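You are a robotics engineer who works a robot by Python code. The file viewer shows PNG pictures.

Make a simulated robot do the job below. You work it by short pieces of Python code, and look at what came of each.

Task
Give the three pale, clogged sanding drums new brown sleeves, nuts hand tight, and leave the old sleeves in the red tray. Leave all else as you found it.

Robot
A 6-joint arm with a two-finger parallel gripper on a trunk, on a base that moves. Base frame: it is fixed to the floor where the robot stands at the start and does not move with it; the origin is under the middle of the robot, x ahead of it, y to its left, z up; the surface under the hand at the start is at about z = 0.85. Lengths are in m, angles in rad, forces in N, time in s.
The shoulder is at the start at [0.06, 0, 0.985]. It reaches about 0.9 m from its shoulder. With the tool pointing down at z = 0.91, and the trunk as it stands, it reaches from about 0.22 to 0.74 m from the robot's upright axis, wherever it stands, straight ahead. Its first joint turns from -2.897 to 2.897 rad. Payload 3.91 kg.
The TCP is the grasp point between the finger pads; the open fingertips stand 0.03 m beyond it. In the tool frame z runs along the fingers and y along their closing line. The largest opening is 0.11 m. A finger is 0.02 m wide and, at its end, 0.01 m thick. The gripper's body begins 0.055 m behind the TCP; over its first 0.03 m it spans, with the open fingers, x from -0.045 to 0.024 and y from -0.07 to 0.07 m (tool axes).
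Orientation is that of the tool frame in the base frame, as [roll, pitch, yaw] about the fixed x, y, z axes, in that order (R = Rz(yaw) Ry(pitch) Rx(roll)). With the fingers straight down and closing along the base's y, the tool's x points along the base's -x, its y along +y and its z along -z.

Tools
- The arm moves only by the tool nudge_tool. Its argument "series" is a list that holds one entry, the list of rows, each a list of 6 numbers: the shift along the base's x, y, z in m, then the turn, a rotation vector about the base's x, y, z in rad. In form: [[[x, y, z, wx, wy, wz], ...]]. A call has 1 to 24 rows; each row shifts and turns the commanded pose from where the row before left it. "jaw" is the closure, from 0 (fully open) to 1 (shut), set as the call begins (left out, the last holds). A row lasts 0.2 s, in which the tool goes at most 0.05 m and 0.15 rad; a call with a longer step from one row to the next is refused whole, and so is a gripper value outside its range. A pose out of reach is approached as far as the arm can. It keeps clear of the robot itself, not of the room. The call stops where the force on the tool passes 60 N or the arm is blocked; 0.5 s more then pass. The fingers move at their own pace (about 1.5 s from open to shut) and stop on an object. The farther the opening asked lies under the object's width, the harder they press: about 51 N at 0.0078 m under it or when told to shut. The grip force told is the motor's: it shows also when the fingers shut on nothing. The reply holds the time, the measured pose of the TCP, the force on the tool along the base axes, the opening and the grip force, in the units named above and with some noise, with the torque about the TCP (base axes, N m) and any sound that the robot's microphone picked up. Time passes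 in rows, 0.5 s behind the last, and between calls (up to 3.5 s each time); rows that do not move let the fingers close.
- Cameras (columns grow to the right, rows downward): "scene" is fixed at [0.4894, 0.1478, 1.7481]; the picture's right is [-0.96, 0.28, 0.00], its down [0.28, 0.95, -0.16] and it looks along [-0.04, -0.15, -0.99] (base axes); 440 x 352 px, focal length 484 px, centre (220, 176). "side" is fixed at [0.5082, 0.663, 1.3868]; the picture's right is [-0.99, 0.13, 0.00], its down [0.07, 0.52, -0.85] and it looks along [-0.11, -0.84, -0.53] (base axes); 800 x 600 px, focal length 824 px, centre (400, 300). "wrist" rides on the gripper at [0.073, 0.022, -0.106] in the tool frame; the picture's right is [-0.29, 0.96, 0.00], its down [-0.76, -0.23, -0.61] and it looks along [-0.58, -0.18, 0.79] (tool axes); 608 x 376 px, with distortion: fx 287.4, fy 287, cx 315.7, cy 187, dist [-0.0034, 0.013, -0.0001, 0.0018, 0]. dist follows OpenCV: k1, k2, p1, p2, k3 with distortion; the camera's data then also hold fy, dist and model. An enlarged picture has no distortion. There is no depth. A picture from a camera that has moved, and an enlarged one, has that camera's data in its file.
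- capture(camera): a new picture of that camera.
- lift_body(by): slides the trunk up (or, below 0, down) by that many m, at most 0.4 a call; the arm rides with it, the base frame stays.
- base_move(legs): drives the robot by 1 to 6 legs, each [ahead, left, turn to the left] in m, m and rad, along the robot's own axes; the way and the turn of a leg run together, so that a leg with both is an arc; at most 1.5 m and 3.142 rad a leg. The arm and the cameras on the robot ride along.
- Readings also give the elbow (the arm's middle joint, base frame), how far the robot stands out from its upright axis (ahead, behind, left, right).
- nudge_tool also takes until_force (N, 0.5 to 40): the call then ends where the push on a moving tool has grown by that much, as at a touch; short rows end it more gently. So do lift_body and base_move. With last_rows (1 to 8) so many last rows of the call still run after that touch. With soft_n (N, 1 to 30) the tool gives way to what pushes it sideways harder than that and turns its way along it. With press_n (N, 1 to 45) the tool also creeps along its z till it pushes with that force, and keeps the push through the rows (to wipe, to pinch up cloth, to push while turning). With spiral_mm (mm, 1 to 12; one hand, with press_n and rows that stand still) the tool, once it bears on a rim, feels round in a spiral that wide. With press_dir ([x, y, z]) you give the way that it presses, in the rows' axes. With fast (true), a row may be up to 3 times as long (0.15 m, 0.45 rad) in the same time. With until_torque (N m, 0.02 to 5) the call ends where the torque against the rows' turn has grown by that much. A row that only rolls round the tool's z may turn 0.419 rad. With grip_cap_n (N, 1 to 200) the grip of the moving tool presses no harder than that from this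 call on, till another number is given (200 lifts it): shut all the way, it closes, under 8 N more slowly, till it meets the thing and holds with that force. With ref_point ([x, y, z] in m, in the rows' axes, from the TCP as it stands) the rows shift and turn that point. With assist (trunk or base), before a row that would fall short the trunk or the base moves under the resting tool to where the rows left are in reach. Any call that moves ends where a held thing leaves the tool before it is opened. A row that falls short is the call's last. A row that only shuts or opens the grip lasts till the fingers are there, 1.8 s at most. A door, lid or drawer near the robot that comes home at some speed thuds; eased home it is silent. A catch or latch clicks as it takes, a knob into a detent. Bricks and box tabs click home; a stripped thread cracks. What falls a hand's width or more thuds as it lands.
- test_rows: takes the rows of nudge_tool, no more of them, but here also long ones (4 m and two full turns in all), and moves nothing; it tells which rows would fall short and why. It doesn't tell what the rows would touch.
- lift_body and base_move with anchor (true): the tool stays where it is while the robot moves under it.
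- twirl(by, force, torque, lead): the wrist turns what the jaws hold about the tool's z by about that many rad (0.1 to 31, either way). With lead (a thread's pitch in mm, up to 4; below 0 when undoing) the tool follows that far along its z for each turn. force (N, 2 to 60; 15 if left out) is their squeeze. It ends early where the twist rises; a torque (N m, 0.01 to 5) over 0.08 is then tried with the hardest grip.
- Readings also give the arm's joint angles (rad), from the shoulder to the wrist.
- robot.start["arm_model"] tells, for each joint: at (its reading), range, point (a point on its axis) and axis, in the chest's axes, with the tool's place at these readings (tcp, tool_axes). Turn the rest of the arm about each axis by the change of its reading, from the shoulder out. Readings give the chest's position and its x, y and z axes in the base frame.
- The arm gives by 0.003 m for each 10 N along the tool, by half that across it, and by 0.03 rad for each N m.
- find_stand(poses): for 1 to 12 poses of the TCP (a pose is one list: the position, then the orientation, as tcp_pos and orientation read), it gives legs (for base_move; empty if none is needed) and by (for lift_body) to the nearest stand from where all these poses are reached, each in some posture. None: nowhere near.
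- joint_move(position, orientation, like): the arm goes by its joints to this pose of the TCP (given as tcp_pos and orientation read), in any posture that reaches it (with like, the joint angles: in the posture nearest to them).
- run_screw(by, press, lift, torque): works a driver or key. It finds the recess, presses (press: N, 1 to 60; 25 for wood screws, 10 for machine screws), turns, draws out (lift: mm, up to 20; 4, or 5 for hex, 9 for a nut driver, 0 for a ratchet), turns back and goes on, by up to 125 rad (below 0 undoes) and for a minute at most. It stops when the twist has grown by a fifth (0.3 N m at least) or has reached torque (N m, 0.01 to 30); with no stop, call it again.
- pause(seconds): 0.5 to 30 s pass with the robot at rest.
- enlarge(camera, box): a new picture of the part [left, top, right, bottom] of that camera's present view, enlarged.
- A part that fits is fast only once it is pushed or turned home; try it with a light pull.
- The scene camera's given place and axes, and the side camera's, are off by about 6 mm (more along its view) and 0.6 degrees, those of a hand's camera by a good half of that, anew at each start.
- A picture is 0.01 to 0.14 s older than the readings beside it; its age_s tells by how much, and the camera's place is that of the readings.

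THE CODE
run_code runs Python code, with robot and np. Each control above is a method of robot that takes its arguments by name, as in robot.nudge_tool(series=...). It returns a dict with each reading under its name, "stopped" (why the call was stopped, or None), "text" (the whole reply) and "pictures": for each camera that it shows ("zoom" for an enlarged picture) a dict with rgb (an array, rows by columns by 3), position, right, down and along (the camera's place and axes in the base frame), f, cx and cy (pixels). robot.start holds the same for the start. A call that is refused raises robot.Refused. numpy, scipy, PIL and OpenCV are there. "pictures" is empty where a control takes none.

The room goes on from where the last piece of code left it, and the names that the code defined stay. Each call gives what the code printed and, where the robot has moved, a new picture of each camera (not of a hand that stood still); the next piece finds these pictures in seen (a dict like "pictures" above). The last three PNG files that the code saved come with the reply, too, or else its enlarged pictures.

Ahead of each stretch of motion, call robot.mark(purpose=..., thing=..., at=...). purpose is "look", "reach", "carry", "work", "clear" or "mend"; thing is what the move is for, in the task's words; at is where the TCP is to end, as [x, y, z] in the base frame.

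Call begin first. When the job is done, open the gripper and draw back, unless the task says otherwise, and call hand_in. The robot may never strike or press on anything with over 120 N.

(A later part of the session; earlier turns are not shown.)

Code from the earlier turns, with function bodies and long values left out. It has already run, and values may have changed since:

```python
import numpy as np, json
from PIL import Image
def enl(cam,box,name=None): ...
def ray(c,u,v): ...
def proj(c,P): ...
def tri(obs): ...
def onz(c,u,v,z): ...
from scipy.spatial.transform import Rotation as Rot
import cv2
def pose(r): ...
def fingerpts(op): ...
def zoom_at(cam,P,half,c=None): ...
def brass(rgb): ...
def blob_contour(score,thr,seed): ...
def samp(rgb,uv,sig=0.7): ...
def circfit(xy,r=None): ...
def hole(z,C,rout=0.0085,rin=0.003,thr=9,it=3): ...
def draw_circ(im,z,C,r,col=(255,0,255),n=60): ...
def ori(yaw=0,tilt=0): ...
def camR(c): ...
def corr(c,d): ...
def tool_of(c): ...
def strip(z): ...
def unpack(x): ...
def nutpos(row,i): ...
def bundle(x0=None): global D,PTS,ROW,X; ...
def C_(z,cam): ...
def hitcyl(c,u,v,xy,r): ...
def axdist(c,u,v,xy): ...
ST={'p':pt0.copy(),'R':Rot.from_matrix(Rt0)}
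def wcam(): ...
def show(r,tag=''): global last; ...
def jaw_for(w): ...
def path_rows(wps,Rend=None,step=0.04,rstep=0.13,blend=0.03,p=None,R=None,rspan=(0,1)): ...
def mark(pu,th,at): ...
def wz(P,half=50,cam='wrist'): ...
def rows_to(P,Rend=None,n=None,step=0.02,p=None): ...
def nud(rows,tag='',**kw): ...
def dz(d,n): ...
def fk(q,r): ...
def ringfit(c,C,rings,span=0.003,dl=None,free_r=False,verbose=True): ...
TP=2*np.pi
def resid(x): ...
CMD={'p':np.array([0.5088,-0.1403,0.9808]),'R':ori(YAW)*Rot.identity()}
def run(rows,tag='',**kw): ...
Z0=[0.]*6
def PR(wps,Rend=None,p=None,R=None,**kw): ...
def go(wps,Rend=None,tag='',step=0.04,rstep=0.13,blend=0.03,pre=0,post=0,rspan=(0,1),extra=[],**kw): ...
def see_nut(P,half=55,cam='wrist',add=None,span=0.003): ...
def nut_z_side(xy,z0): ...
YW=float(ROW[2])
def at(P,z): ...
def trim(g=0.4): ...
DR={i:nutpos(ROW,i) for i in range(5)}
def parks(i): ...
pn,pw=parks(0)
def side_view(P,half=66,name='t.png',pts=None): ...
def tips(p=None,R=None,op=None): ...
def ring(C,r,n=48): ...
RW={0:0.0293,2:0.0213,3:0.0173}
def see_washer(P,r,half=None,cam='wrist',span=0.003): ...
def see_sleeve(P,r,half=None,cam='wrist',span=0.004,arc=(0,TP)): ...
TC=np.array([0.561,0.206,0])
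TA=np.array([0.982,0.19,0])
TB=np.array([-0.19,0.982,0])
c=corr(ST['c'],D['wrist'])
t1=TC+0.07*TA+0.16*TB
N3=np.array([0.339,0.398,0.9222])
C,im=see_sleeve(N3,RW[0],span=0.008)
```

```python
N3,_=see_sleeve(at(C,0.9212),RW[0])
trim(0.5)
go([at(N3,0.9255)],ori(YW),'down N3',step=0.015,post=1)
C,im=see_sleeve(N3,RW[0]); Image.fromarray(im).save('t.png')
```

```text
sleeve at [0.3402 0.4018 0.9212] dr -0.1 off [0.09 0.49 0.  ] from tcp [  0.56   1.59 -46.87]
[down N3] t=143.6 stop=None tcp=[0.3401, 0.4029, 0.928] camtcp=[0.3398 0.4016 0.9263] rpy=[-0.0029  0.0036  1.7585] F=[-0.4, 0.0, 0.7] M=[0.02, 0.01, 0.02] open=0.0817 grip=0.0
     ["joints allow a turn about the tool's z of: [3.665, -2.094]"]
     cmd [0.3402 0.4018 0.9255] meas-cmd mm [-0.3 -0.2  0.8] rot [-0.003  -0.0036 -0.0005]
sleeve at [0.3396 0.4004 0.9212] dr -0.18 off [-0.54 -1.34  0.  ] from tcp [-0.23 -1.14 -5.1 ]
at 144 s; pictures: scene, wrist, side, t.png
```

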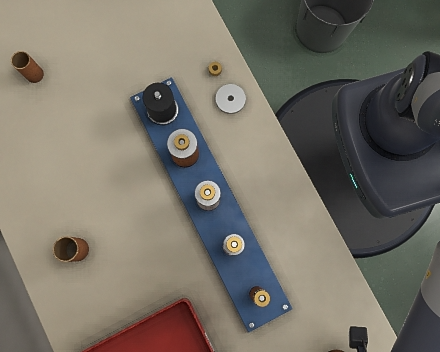

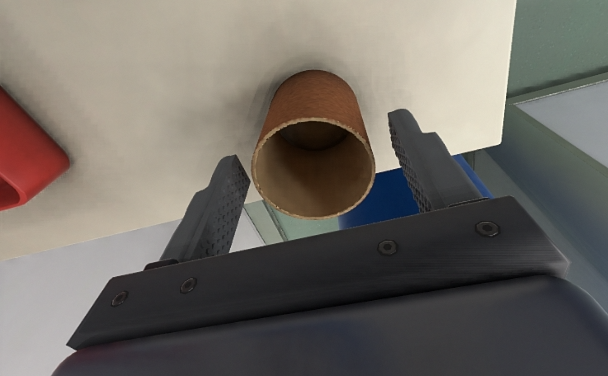

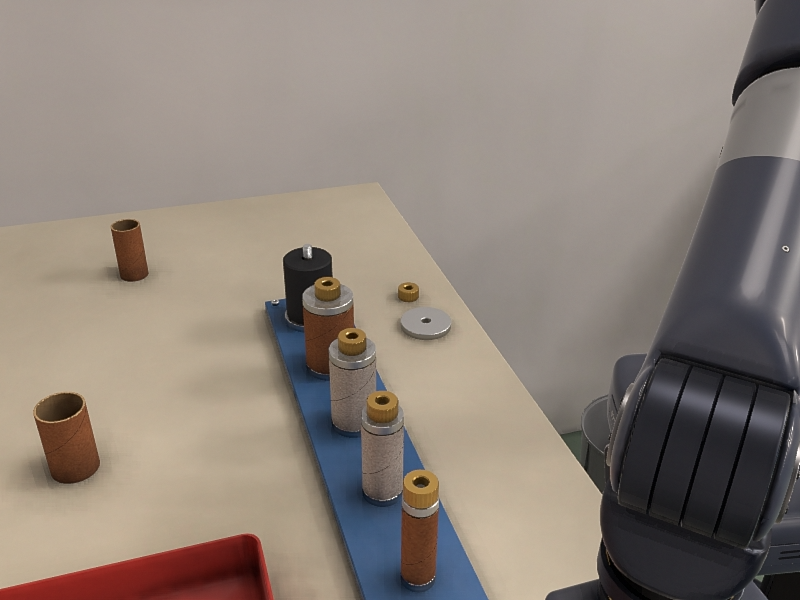

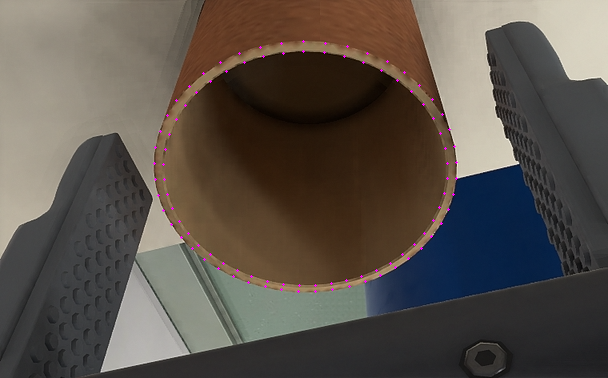

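```python
CMD['R']=Rot.from_rotvec([-0.0012,-0.002,0])*CMD['R']
go([at(C,0.9255)+[0,0.0005,0]],ori(YW),'grip N3',post=5,jaw=1.0,grip_cap_n=18)
C,im=see_sleeve(at(C,0.9212),RW[0])
mark('carry','big new brown sleeve',at(DR[0],0.946))
go([at(C,1.0),[0.36,0.31,1.065],at(DR[0]+[-0.003,0.01,0],1.065),at(DR[0],1.024)],ori(YW),'N3 over drum',step=0.045,blend=0.035,post=3)
c=side_view(at(DR[0],0.955),half=80)
z,c=wz(at(DR[0],0.975),110); Image.fromarray(z['rgb']).resize((1216,756),Image.BICUBIC).save('t2.png')
```

```text
[grip N3] t=145.3 stop=None tcp=[0.3396, 0.4003, 0.926] camtcp=[0.3383 0.3998 0.9275] rpy=[ 0.0003 -0.0016  1.7586] F=[-1.0, 0.2, -0.1] M=[-0.05, 0.01, 0.0] open=0.0585 grip=5.2
     ['mean force: [-0.01, -0.05, 0.0]', "joints allow a turn about the tool's z of: [3.665, -2.094]"]
     cmd [0.3396 0.4009 0.9255] meas-cmd mm [-1.3 -1.1  2. ] rot [ 0.0016  0.0006 -0.0005]
sleeve at [0.3384 0.4005 0.9212] dr 0.12 off [-1.23  0.09  0.  ] from tcp [ 0.07  0.67 -6.31]
[N3 over drum] t=149.8 stop=None tcp=[0.5101, -0.1396, 1.0253] camtcp=[ 0.5095 -0.1394  1.0261] rpy=[-0.0028 -0.0003  1.7601] F=[0.3, -0.6, -0.1] M=[0.04, -0.03, 0.0] open=0.0584 grip=14.4
     ['mean force: [-0.19, 0.02, -0.21]', "joints allow a turn about the tool's z of: [5.061, -0.873]"]
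     cmd [ 0.5109 -0.1388  1.024 ] meas-cmd mm [-1.4 -0.6  2.1] rot [ 0.0009 -0.0027  0.0011]
at 150 s; pictures: scene, wrist, side, t.png, t2.png
```

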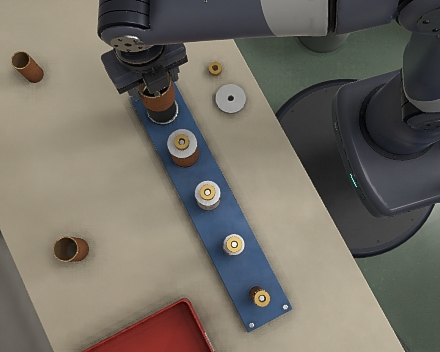

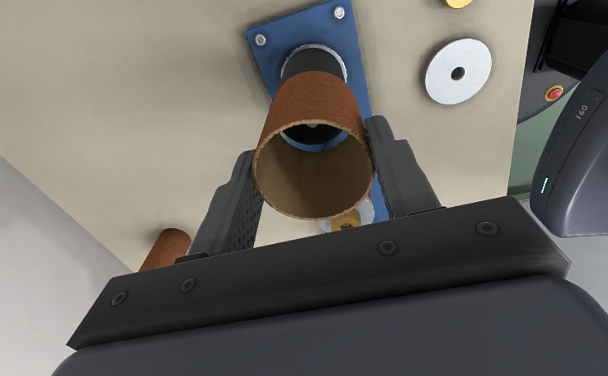

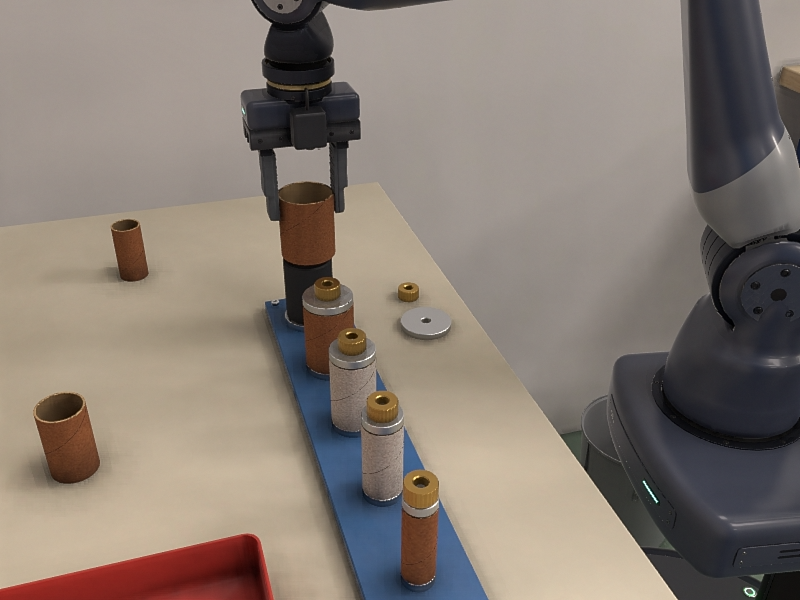

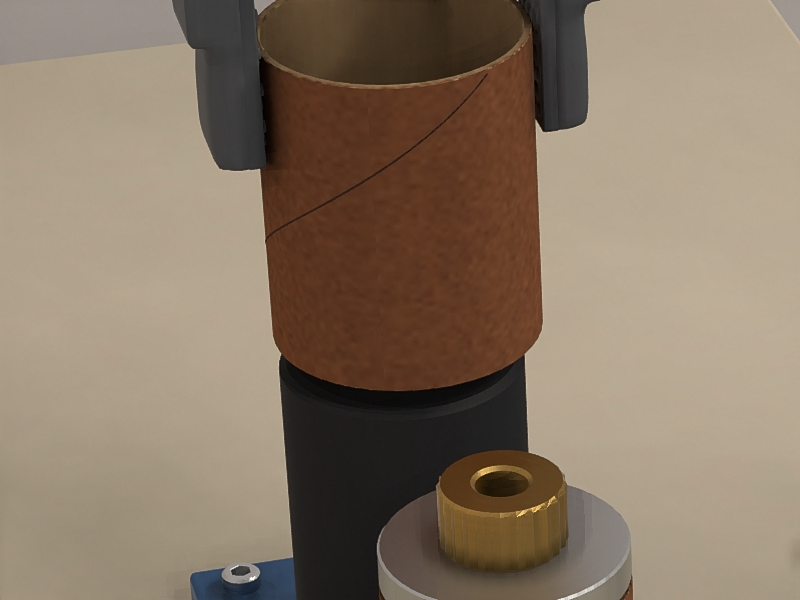

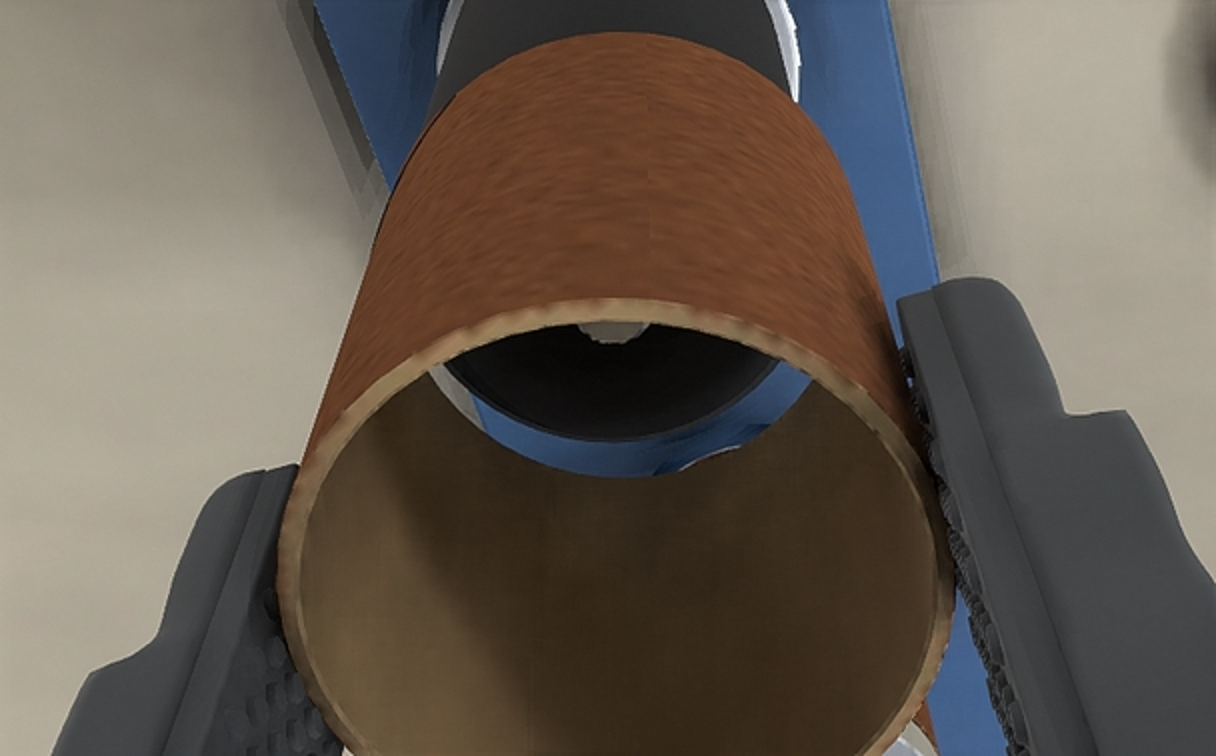

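```python
def az(c,P): v=np.array(P)-c['position']; return np.arctan2(v[1],v[0])
def rim_vs_core(i,zb,r):
    P=DR[i]; out={}
    z,c=wz(at(P,zb+0.012),int(r*2600+10)); a=az(c,P)
    B,dr,im1=ringfit(c,at(P,zb),[(r,0,a+np.pi-0.9,a+np.pi+0.9),(r-0.0018,0,a-0.7,a+0.7)],0.004)
    K,dr,im2=ringfit(c,at(P,0.9415),[(r-0.0025,0,a-0.6,a+0.6)],0.002)
    z,c2=wz(at(P,zb),66,'side'); a=az(c2,P)
    B2,dr,im3=ringfit(c2,at(P,zb),[(r,0,a+np.pi-1.3,a+np.pi+1.3)],0.005)
    Q,e=tri([(c,*proj(c,B)[0]),(c2,*proj(c2,B2)[0])])
    print('wrist rim',B,'core',K,'side rim',B2,'both',Q,e,'off mm',((Q-P)*1000)[:2].round(2))
    Image.fromarray(np.hstack([np.vstack([im1,im2]),cv2.resize(im3,(1008,756))])).save('t.png')
    return Q
Q=rim_vs_core(0,0.9505,0.0292)
```

```text
wrist rim [ 0.5095 -0.139   0.9505] core [ 0.5118 -0.1389  0.9415] side rim [ 0.5096 -0.1366  0.9505] both [ 0.5096 -0.1385  0.9495] [0.1, 0.1] off mm [-1.33  0.28]
at 150 s; pictures: t.png
```

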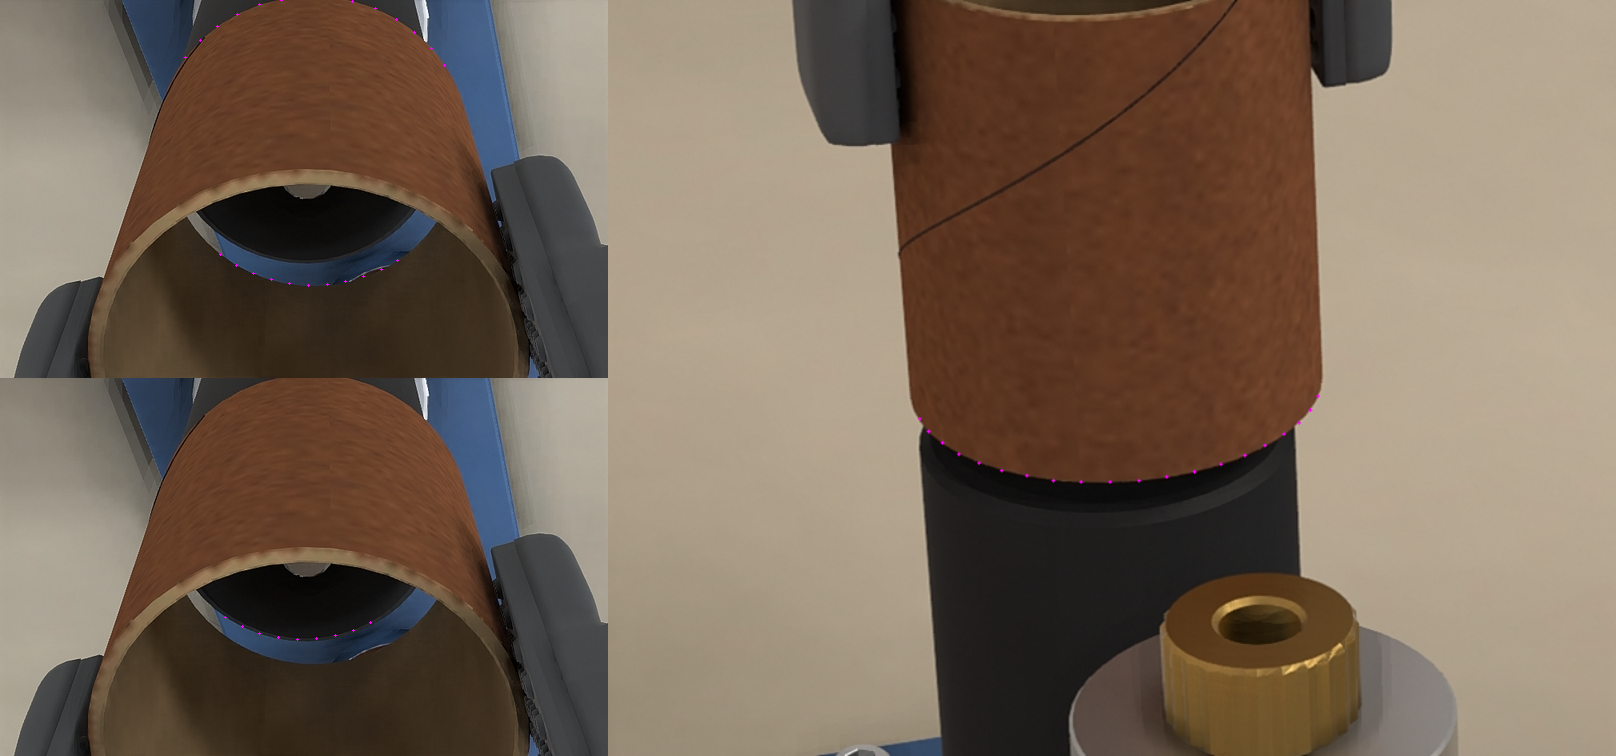

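```python
mark('work','big new brown sleeve',at(DR[0],0.946))
rows=[[0.0005,0,-0.0015,0,0.0007,0]]*2+dz(-0.0015,5)+dz(-0.005,13)+dz(-0.0013,4)
run(rows,'slide N3',until_force=6)
c=side_view(at(DR[0],0.915),half=100)
```

```text
[slide N3] t=155.4 stop=stopped in row 24: the force on the tool changed by as much as was asked; the commanded pose now lies on the row's line, as far along as the tool got tcp=[0.5115, -0.1382, 0.9461] camtcp=[ 0.5114 -0.1388  0.9474] rpy=[-0.0006 -0.0016  1.7611] F=[-0.3, 0.6, 2.2] M=[0.01, -0.02, 0.01] open=0.0584 grip=14.4
     ["joints allow a turn about the tool's z of: [5.061, -0.873]", "stopped in row 24: the force on the tool changed by as much as was asked; the commanded pose now lies on the row's line, as far along as the tool got"]
     cmd [ 0.5119 -0.1388  0.9474] meas-cmd mm [-0.5 -0.   0. ] rot [ 0.0017 -0.0017  0.002 ]
at 155 s; pictures: scene, wrist, side, t.png
```

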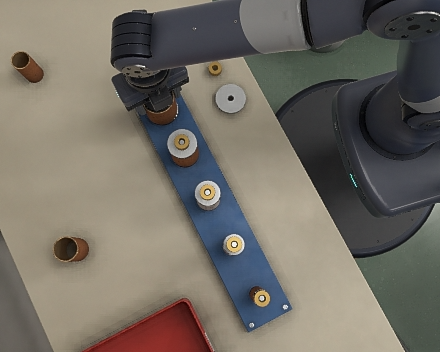

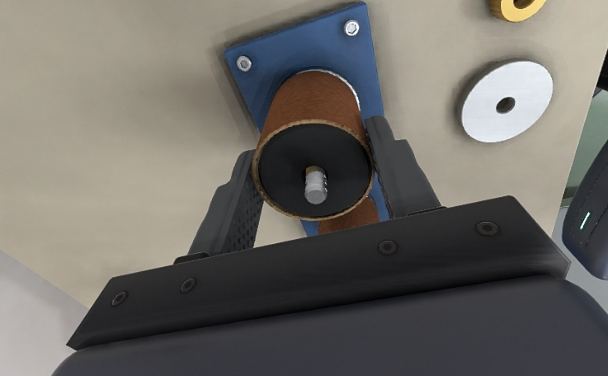

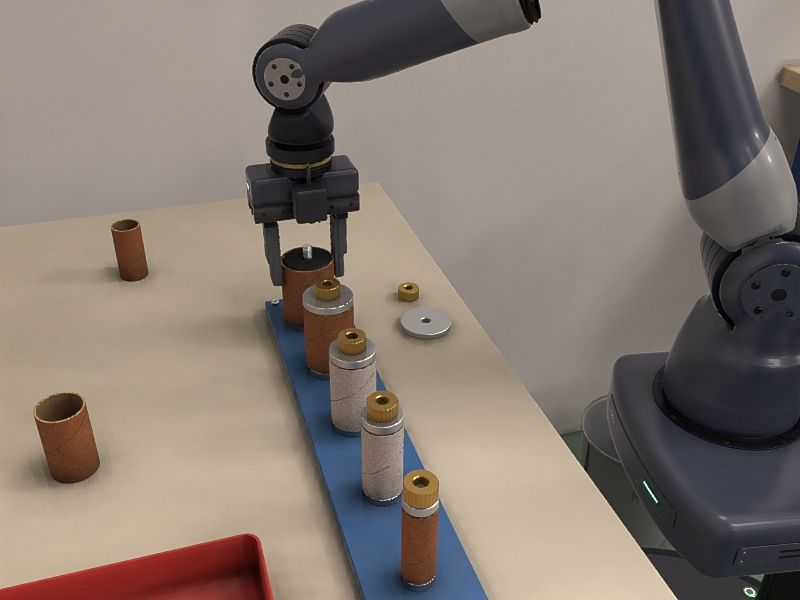

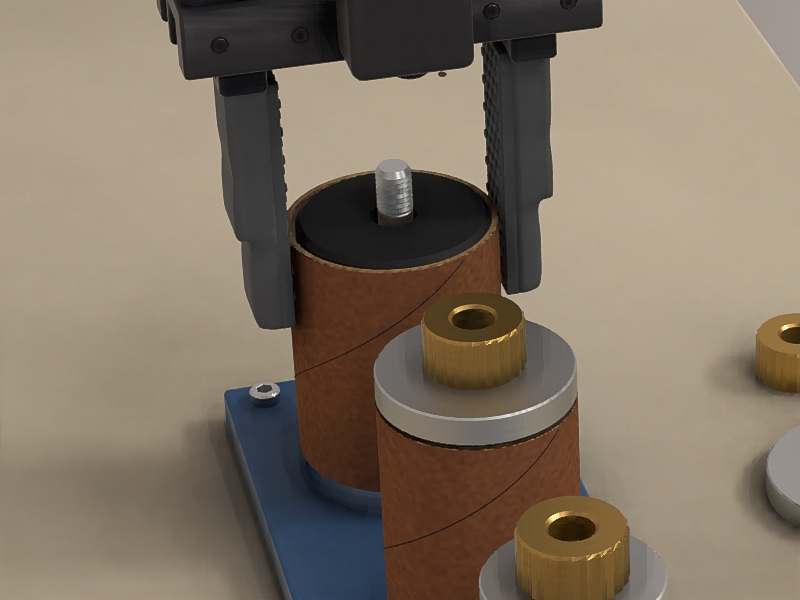

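```python
W,im=see_washer(at(pw,0.859),RW[0],half=80,span=0.004)
mark('reach','washer of the big drum',at(W,0.883))
CMD['p'][2]=0.947
go([at(DR[0],1.012),at(W,1.012),at(W,0.886)],ori(YW),'to washer1',step=0.035,pre=2,post=1,jaw=jaw_for(0.078),extra=dz(-0.0015,2))
W,im=see_washer(at(W,0.859),RW[0]); Image.fromarray(im).save('t.png')
```

```text
washer at [ 0.3784 -0.1267  0.859 ] dr -0.12 off [-0.17  1.69  0.  ] from tcp [-132.97   12.14  -88.43]
[to washer1] t=158.9 stop=None tcp=[0.3778, -0.127, 0.8817] camtcp=[ 0.3778 -0.126   0.8835] rpy=[-0.0037 -0.002   1.7607] F=[1.1, 0.3, -0.8] M=[-0.01, 0.02, 0.01] open=0.0782 grip=0.0
     ["joints allow a turn about the tool's z of: [5.061, -0.873]"]
     cmd [ 0.3784 -0.1267  0.883 ] meas-cmd mm [-0.6  0.7  0.5] rot [ 0.0027 -0.0032  0.0017]
washer at [ 0.3794 -0.1264  0.859 ] dr -0.16 off [0.93 0.25 0.  ] from tcp [  1.52  -0.41 -24.53]
at 159 s; pictures: scene, wrist, side, t.png
```

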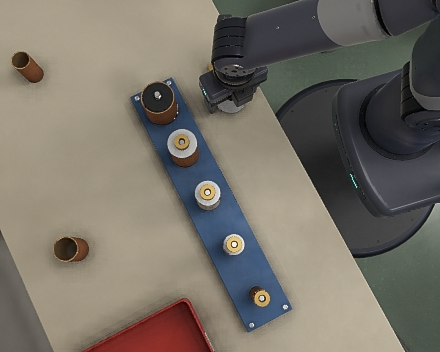

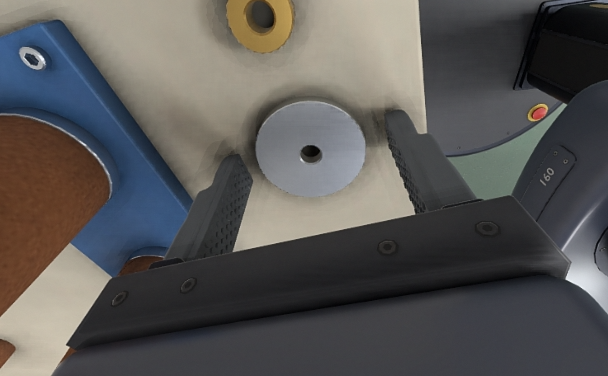

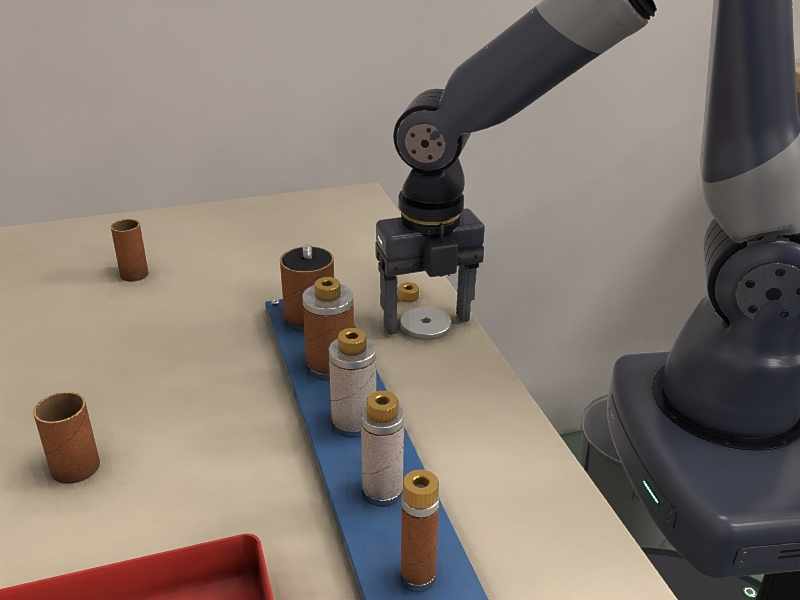

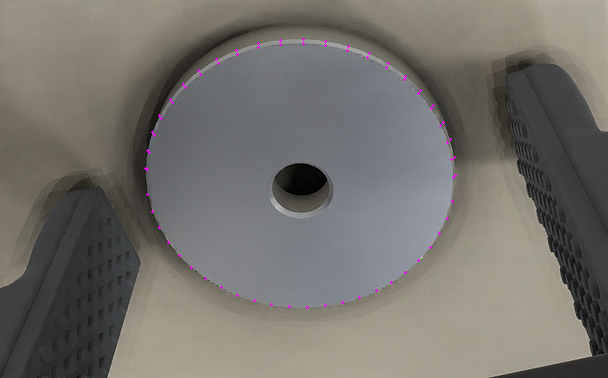

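```python
trim(0.4)
go([at(W,0.8832)],ori(YW),'grip washer1',post=6,jaw=1.0,grip_cap_n=20)
W2,im=see_washer(at(W,0.859),RW[0])
mark('carry','washer of the big drum',at(DR[0],0.9755))
go([at(W,1.015),at(DR[0],1.015),at(DR[0],0.996)],ori(YW),'washer1 over stud',step=0.03,blend=0.02,post=3)
def held_washer(i,ztop):
    P=at(DR[i],ztop); r=RW[i]
    z,c=wz(P,50); a=az(c,P)
    A,dr,im1=ringfit(c,P,[(0.0061,0,0,TP)],0.004,free_r=True)
    z,c2=wz(P,66,'side')
    B,dr2,im2=ringfit(c2,P,[(0.0061,0,0,TP)],0.005,free_r=True)
    Q,e=tri([(c,*proj(c,A)[0]),(c2,*proj(c2,B)[0])])
    print('hole wrist',A,round(dr*1000,2),'side',B,round(dr2*1000,2),'both',Q,e,'off mm',((Q-P)*1000)[:2].round(2))
    Image.fromarray(np.hstack([cv2.resize(im1,(965,600)),im2])).save('t.png'); return Q
Q=held_washer(0,ST['p'][2]-0.0245)
```

```text
[grip washer1] t=160.4 stop=None tcp=[0.379, -0.1264, 0.8824] camtcp=[ 0.3792 -0.1261  0.8827] rpy=[ 0.0012 -0.0008  1.7587] F=[-0.7, -0.3, 1.2] M=[-0.02, -0.02, 0.0] open=0.0579 grip=17.8
     ['mean force: [0.08, 0.28, 0.44]', "joints allow a turn about the tool's z of: [5.061, -0.873]"]
     cmd [ 0.3794 -0.1264  0.8832] meas-cmd mm [-0.1  0.4 -0.5] rot [ 0.0006  0.0013 -0.0004]
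washer at [ 0.3792 -0.1275  0.859 ] dr -0.34 off [-0.14 -1.05  0.  ] from tcp [  0.    -1.42 -23.73]
[washer1 over stud] t=163.3 stop=None tcp=[0.5124, -0.1383, 0.9946] camtcp=[ 0.5116 -0.1388  0.9957] rpy=[ 0.0013 -0.002   1.7603] F=[-0.8, -0.3, -0.5] M=[-0.03, 0.04, 0.01] open=0.0578 grip=17.5
     ['mean force: [0.03, -0.16, -0.47]', "joints allow a turn about the tool's z of: [5.061, -0.873]"]
     cmd [ 0.5109 -0.1388  0.996 ] meas-cmd mm [ 0.7 -0.  -0.3] rot [0.0017 0.0016 0.0013]
hole wrist [ 0.5116 -0.1402  0.9712] -0.68 side [ 0.5119 -0.1384  0.9712] 0.11 both [ 0.5118 -0.1398  0.9705] [0.2, 0.2] off mm [ 0.89 -0.98]
at 163 s; pictures: scene, wrist, side, t.png
```

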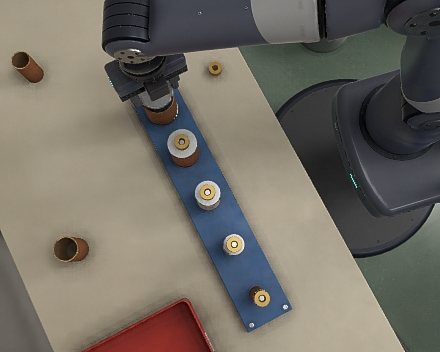

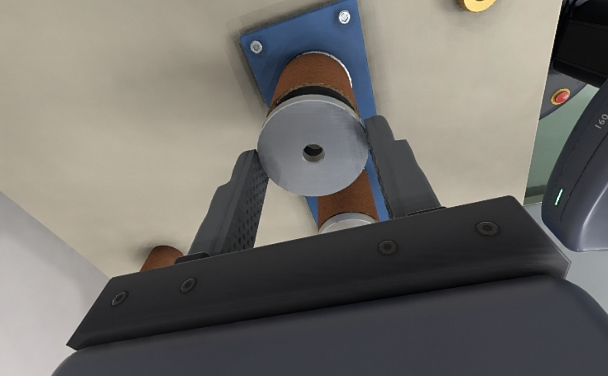

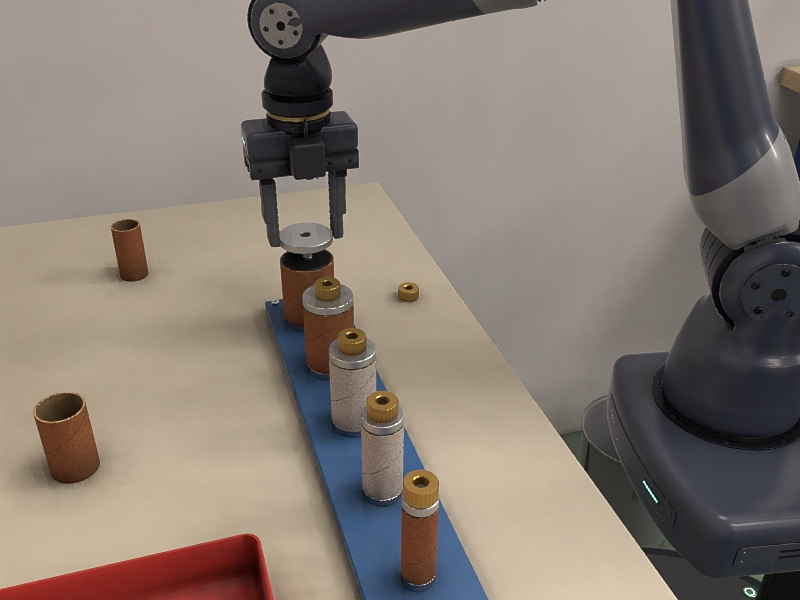

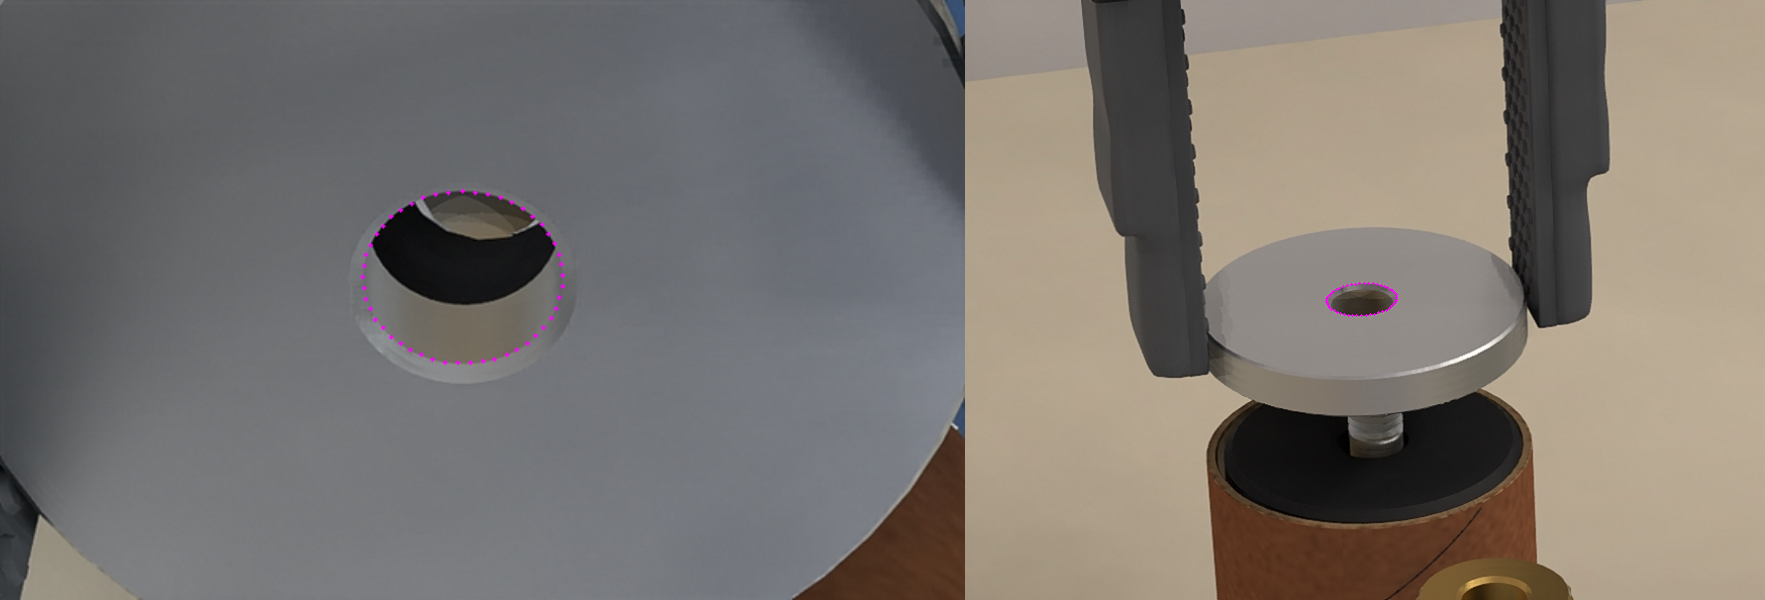

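```python
rows=[[-0.0004,0.0003,-0.001,0,0,0]]*2+dz(-0.0012,4)+dz(-0.0025,4)+dz(-0.001,7)
run(rows,'washer1 on',until_force=3)
c=side_view(at(DR[0],0.95))
```

```text
[washer1 on] t=167.1 stop=stopped in row 17: the force on the tool changed by as much as was asked; the commanded pose now lies on the row's line, as far along as the tool got tcp=[0.5099, -0.1387, 0.9745] camtcp=[ 0.51   -0.1386  0.975 ] rpy=[0.0011 0.001  1.7592] F=[0.8, 0.5, -0.4] M=[0.02, -0.04, -0.01] open=0.0578 grip=17.4
     ["joints allow a turn about the tool's z of: [5.061, -0.873]", "stopped in row 17: the force on the tool changed by as much as was asked; the commanded pose now lies on the row's line, as far along as the tool got"]
     cmd [ 0.5101 -0.1382  0.975 ] meas-cmd mm [-0.1 -0.4  0. ] rot [-0.0012  0.0009  0.0002]
at 167 s; pictures: scene, wrist, side, t.png
```

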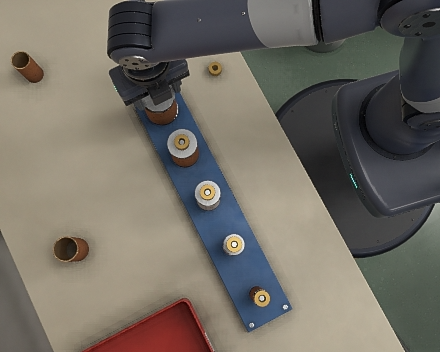

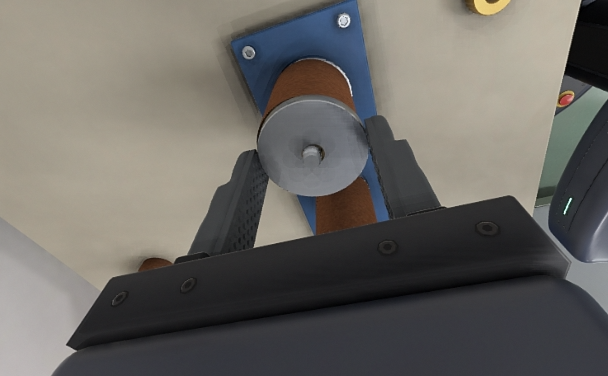

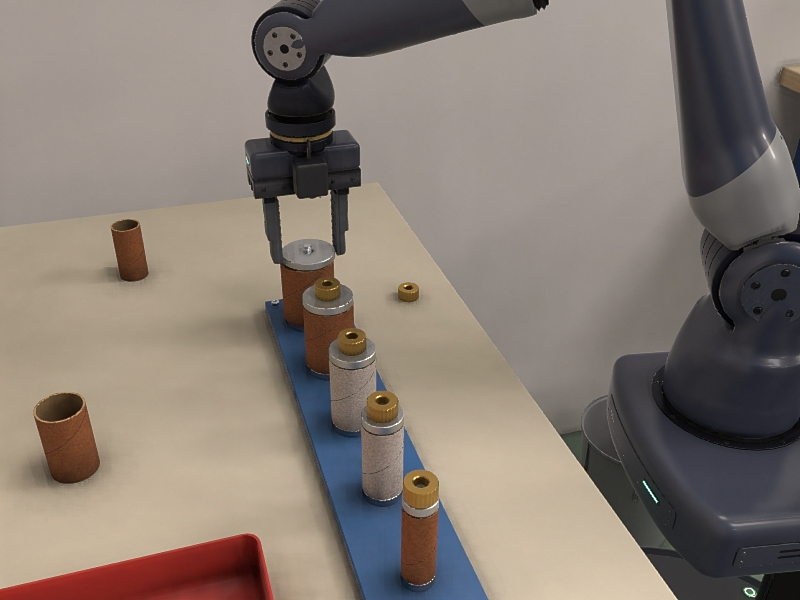

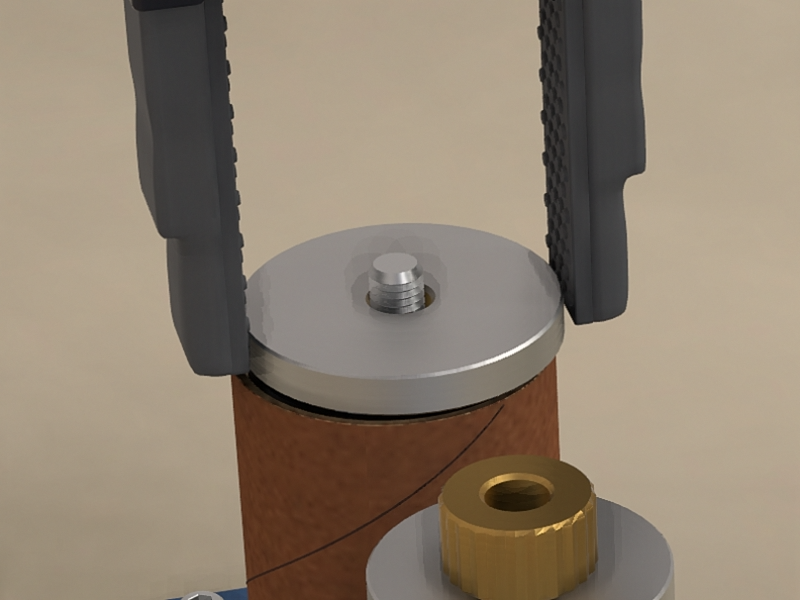

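```python
Nn=np.array([0.3915,-0.1922,0.8642])
mark('reach','nut of the big drum',at(Nn,0.883))
run([Z0]*2+dz(0.008,1)+dz(0.014,1),'release washer1',jaw=jaw_for(0.072)) if False else None
go([at(DR[0],1.012),at(Nn,1.012),at(Nn,0.886)],ori(YW),'to nut1',step=0.035,pre=2,post=1,jaw=jaw_for(0.07),extra=dz(-0.0015,2))
Nn,im=see_nut(Nn); Image.fromarray(im).save('t2.png')
c=side_view(at(DR[0],0.95))
```

```text
[to nut1] t=170.5 stop=None tcp=[0.3907, -0.1926, 0.8812] camtcp=[ 0.391  -0.1922  0.882 ] rpy=[ 0.0024 -0.0022  1.7595] F=[0.2, -1.2, 0.0] M=[-0.03, 0.03, -0.01] open=0.0699 grip=0.0
     ["joints allow a turn about the tool's z of: [5.236, -0.698]"]
     cmd [ 0.3915 -0.1922  0.883 ] meas-cmd mm [-0.5 -0.  -1. ] rot [0.0017 0.0027 0.0004]
nut at [ 0.391  -0.1919  0.8642] off [-0.5   0.29  0.  ] from tcp [ -0.01   0.32 -17.81]
at 171 s; pictures: scene, wrist, side, t2.png, t.png
```

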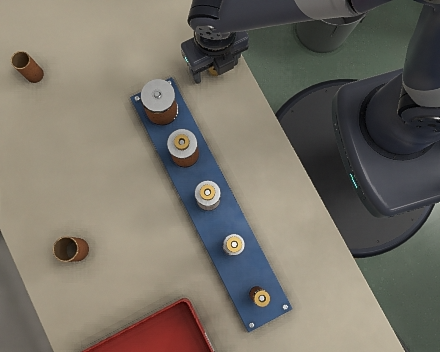

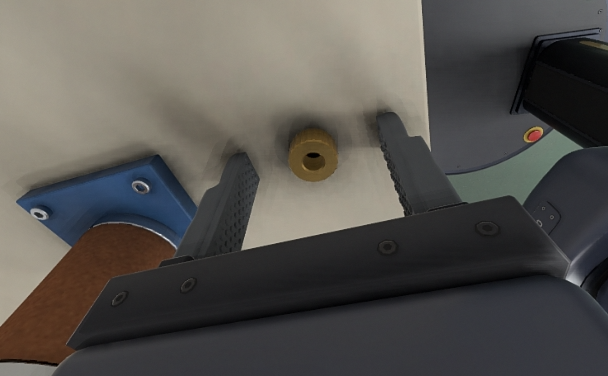

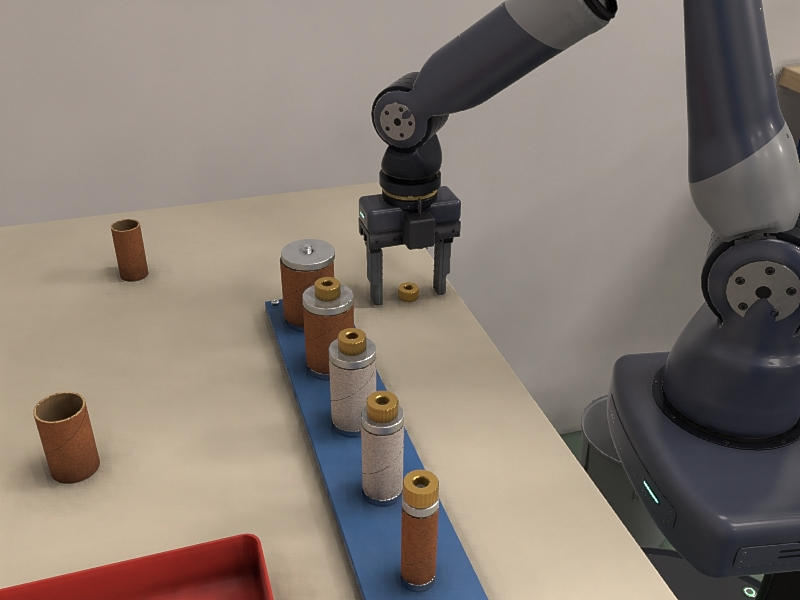

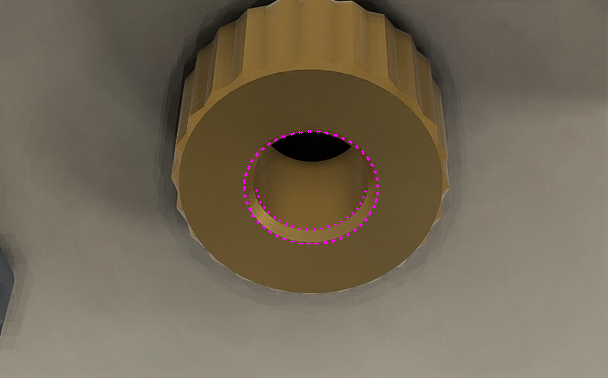

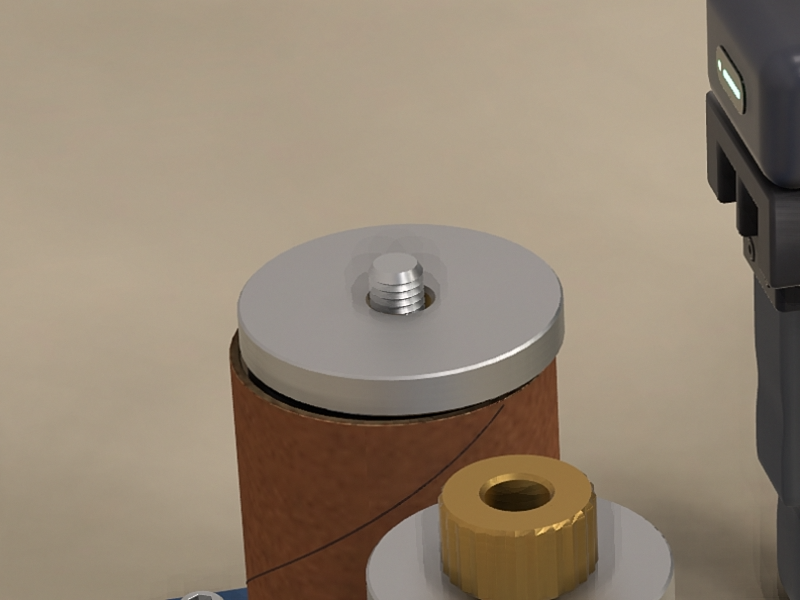

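```python
trim(0.4)
go([at(Nn,0.8828)],ori(YW),'grip nut1',post=7,jaw=1.0,grip_cap_n=20)
N2_,im=see_nut(Nn)
mark('carry','nut of the big drum',at(DR[0],0.988))
go([at(Nn,1.015),at(DR[0],1.015),at(DR[0],0.9945)],ori(YW),'nut1 over stud',step=0.03,blend=0.02,post=3)
def held_nut(i,ztop):
    P=at(DR[i],ztop)
    z,c=wz(P,55); a=az(c,P)
    A,dr,im1=ringfit(c,P,[(0.00615,0,0,TP),(0.00615,0,0.03,TP+.03),(0.00515,-0.001,a-1.4,a+1.4)],0.004)
    z,c2=wz(P,66,'side'); a=az(c2,P)
    B,dr2,im2=ringfit(c2,P,[(0.00615,0,0,TP),(0.00515,-0.001,a-1.4,a+1.4)],0.005)
    Q,e=tri([(c,*proj(c,A)[0]),(c2,*proj(c2,B)[0])])
    print('nut wrist',A,'side',B,'both',Q,e,'off mm',((Q-P)*1000)[:2].round(2),'below tcp',round(ST['p'][2]-Q[2],4))
    Image.fromarray(np.hstack([cv2.resize(im1,(965,600)),im2])).save('t.png'); return Q
Q=held_nut(0,ST['p'][2]-0.0185)
```

```text
[grip nut1] t=172.6 stop=None tcp=[0.3919, -0.1937, 0.8835] camtcp=[ 0.3909 -0.1935  0.8831] rpy=[-0.0016  0.0009  1.76  ] F=[0.7, 0.4, -1.4] M=[-0.03, 0.0, 0.04] open=0.0299 grip=0.0
     ['mean force: [0.1, -0.08, 0.07]', "joints allow a turn about the tool's z of: [5.236, -0.698]"]
     cmd [ 0.391  -0.1919  0.8828] meas-cmd mm [-0.1 -1.6  0.3] rot [-0.0006 -0.0017  0.0009]
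nut at [ 0.3904 -0.1926  0.8642] off [-0.57 -0.7   0.  ] from tcp [ -0.52   0.86 -18.87]
[nut1 over stud] t=175.9 stop=None tcp=[0.5102, -0.1389, 0.9941] camtcp=[ 0.5091 -0.1387  0.9951] rpy=[-0.0008  0.0029  1.759 ] F=[-0.7, 0.1, 0.2] M=[-0.04, 0.0, 0.02] open=0.025 grip=19.5
     ['mean force: [0.09, -0.22, -0.75]', "joints allow a turn about the tool's z of: [5.061, -0.873]"]
     cmd [ 0.5109 -0.1388  0.9945] meas-cmd mm [-1.8  0.1  0.6] rot [-0.0027 -0.0013 -0.    ]
nut wrist [ 0.5091 -0.1381  0.9766] side [ 0.5094 -0.1383  0.9766] both [ 0.5092 -0.1382  0.9767] [0.1, 0.1] off mm [-1.67  0.65] below tcp 0.0184
at 176 s; pictures: scene, wrist, side, t.png
```

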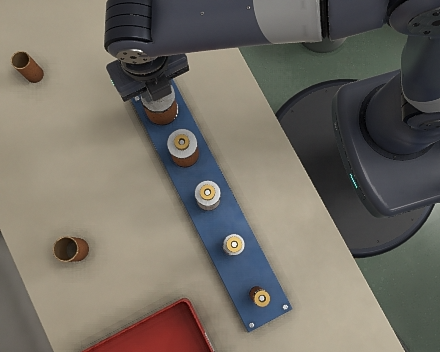

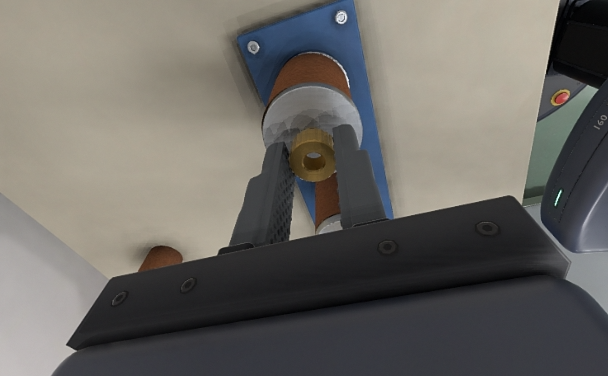

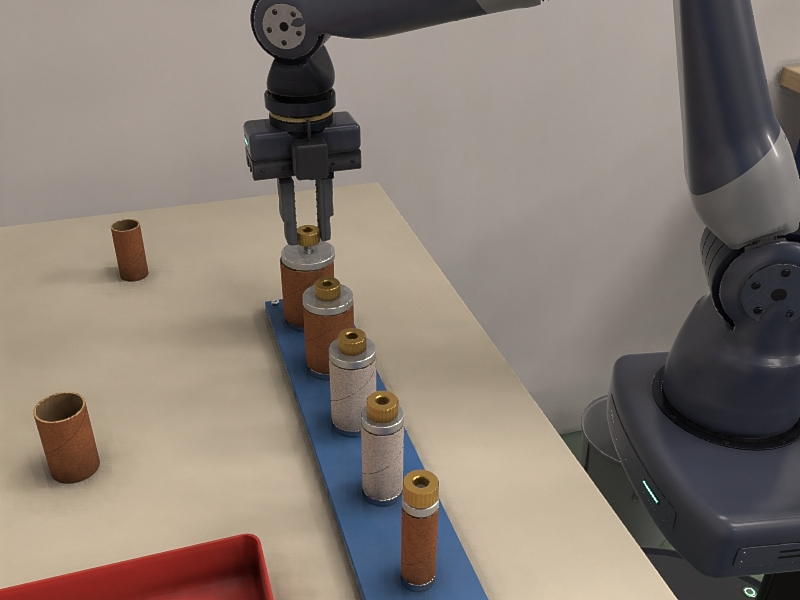

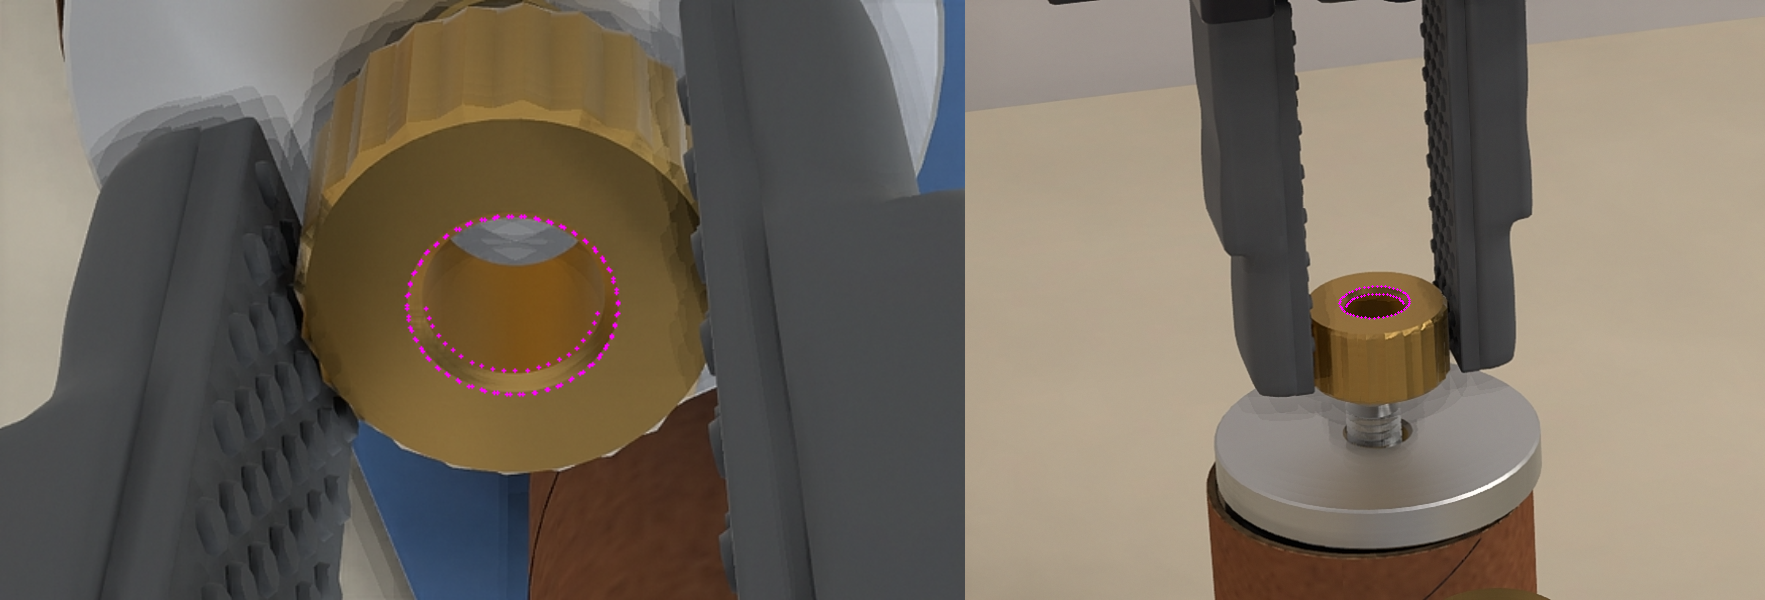

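```python
rows=[[0.0006,-0.0002,-0.0007,0,0,0]]*2+dz(-0.0008,12)
run(rows,'nut1 on',until_force=3)
Q=held_nut(0,ST['p'][2]-0.0185)
```

```text
[nut1 on] t=178.4 stop=stopped in row 10: the force on the tool changed by as much as was asked; the commanded pose now lies on the row's line, as far along as the tool got tcp=[0.5119, -0.1392, 0.9879] camtcp=[ 0.51   -0.1389  0.9888] rpy=[0.0014 0.0014 1.7595] F=[-2.1, -0.7, -0.7] M=[0.01, 0.04, 0.01] open=0.025 grip=19.8
     ["joints allow a turn about the tool's z of: [5.061, -0.873]", "stopped in row 10: the force on the tool changed by as much as was asked; the commanded pose now lies on the row's line, as far along as the tool got"]
     cmd [ 0.5121 -0.1392  0.9888] meas-cmd mm [-2.1  0.3  0. ] rot [-0.0017  0.0011  0.0004]
nut wrist [ 0.5099 -0.1384  0.9703] side [ 0.5108 -0.1373  0.9703] both [ 0.5104 -0.1381  0.9698] [0.4, 0.4] off mm [-0.53  0.71] below tcp 0.0189
at 178 s; pictures: scene, wrist, side, t.png
```

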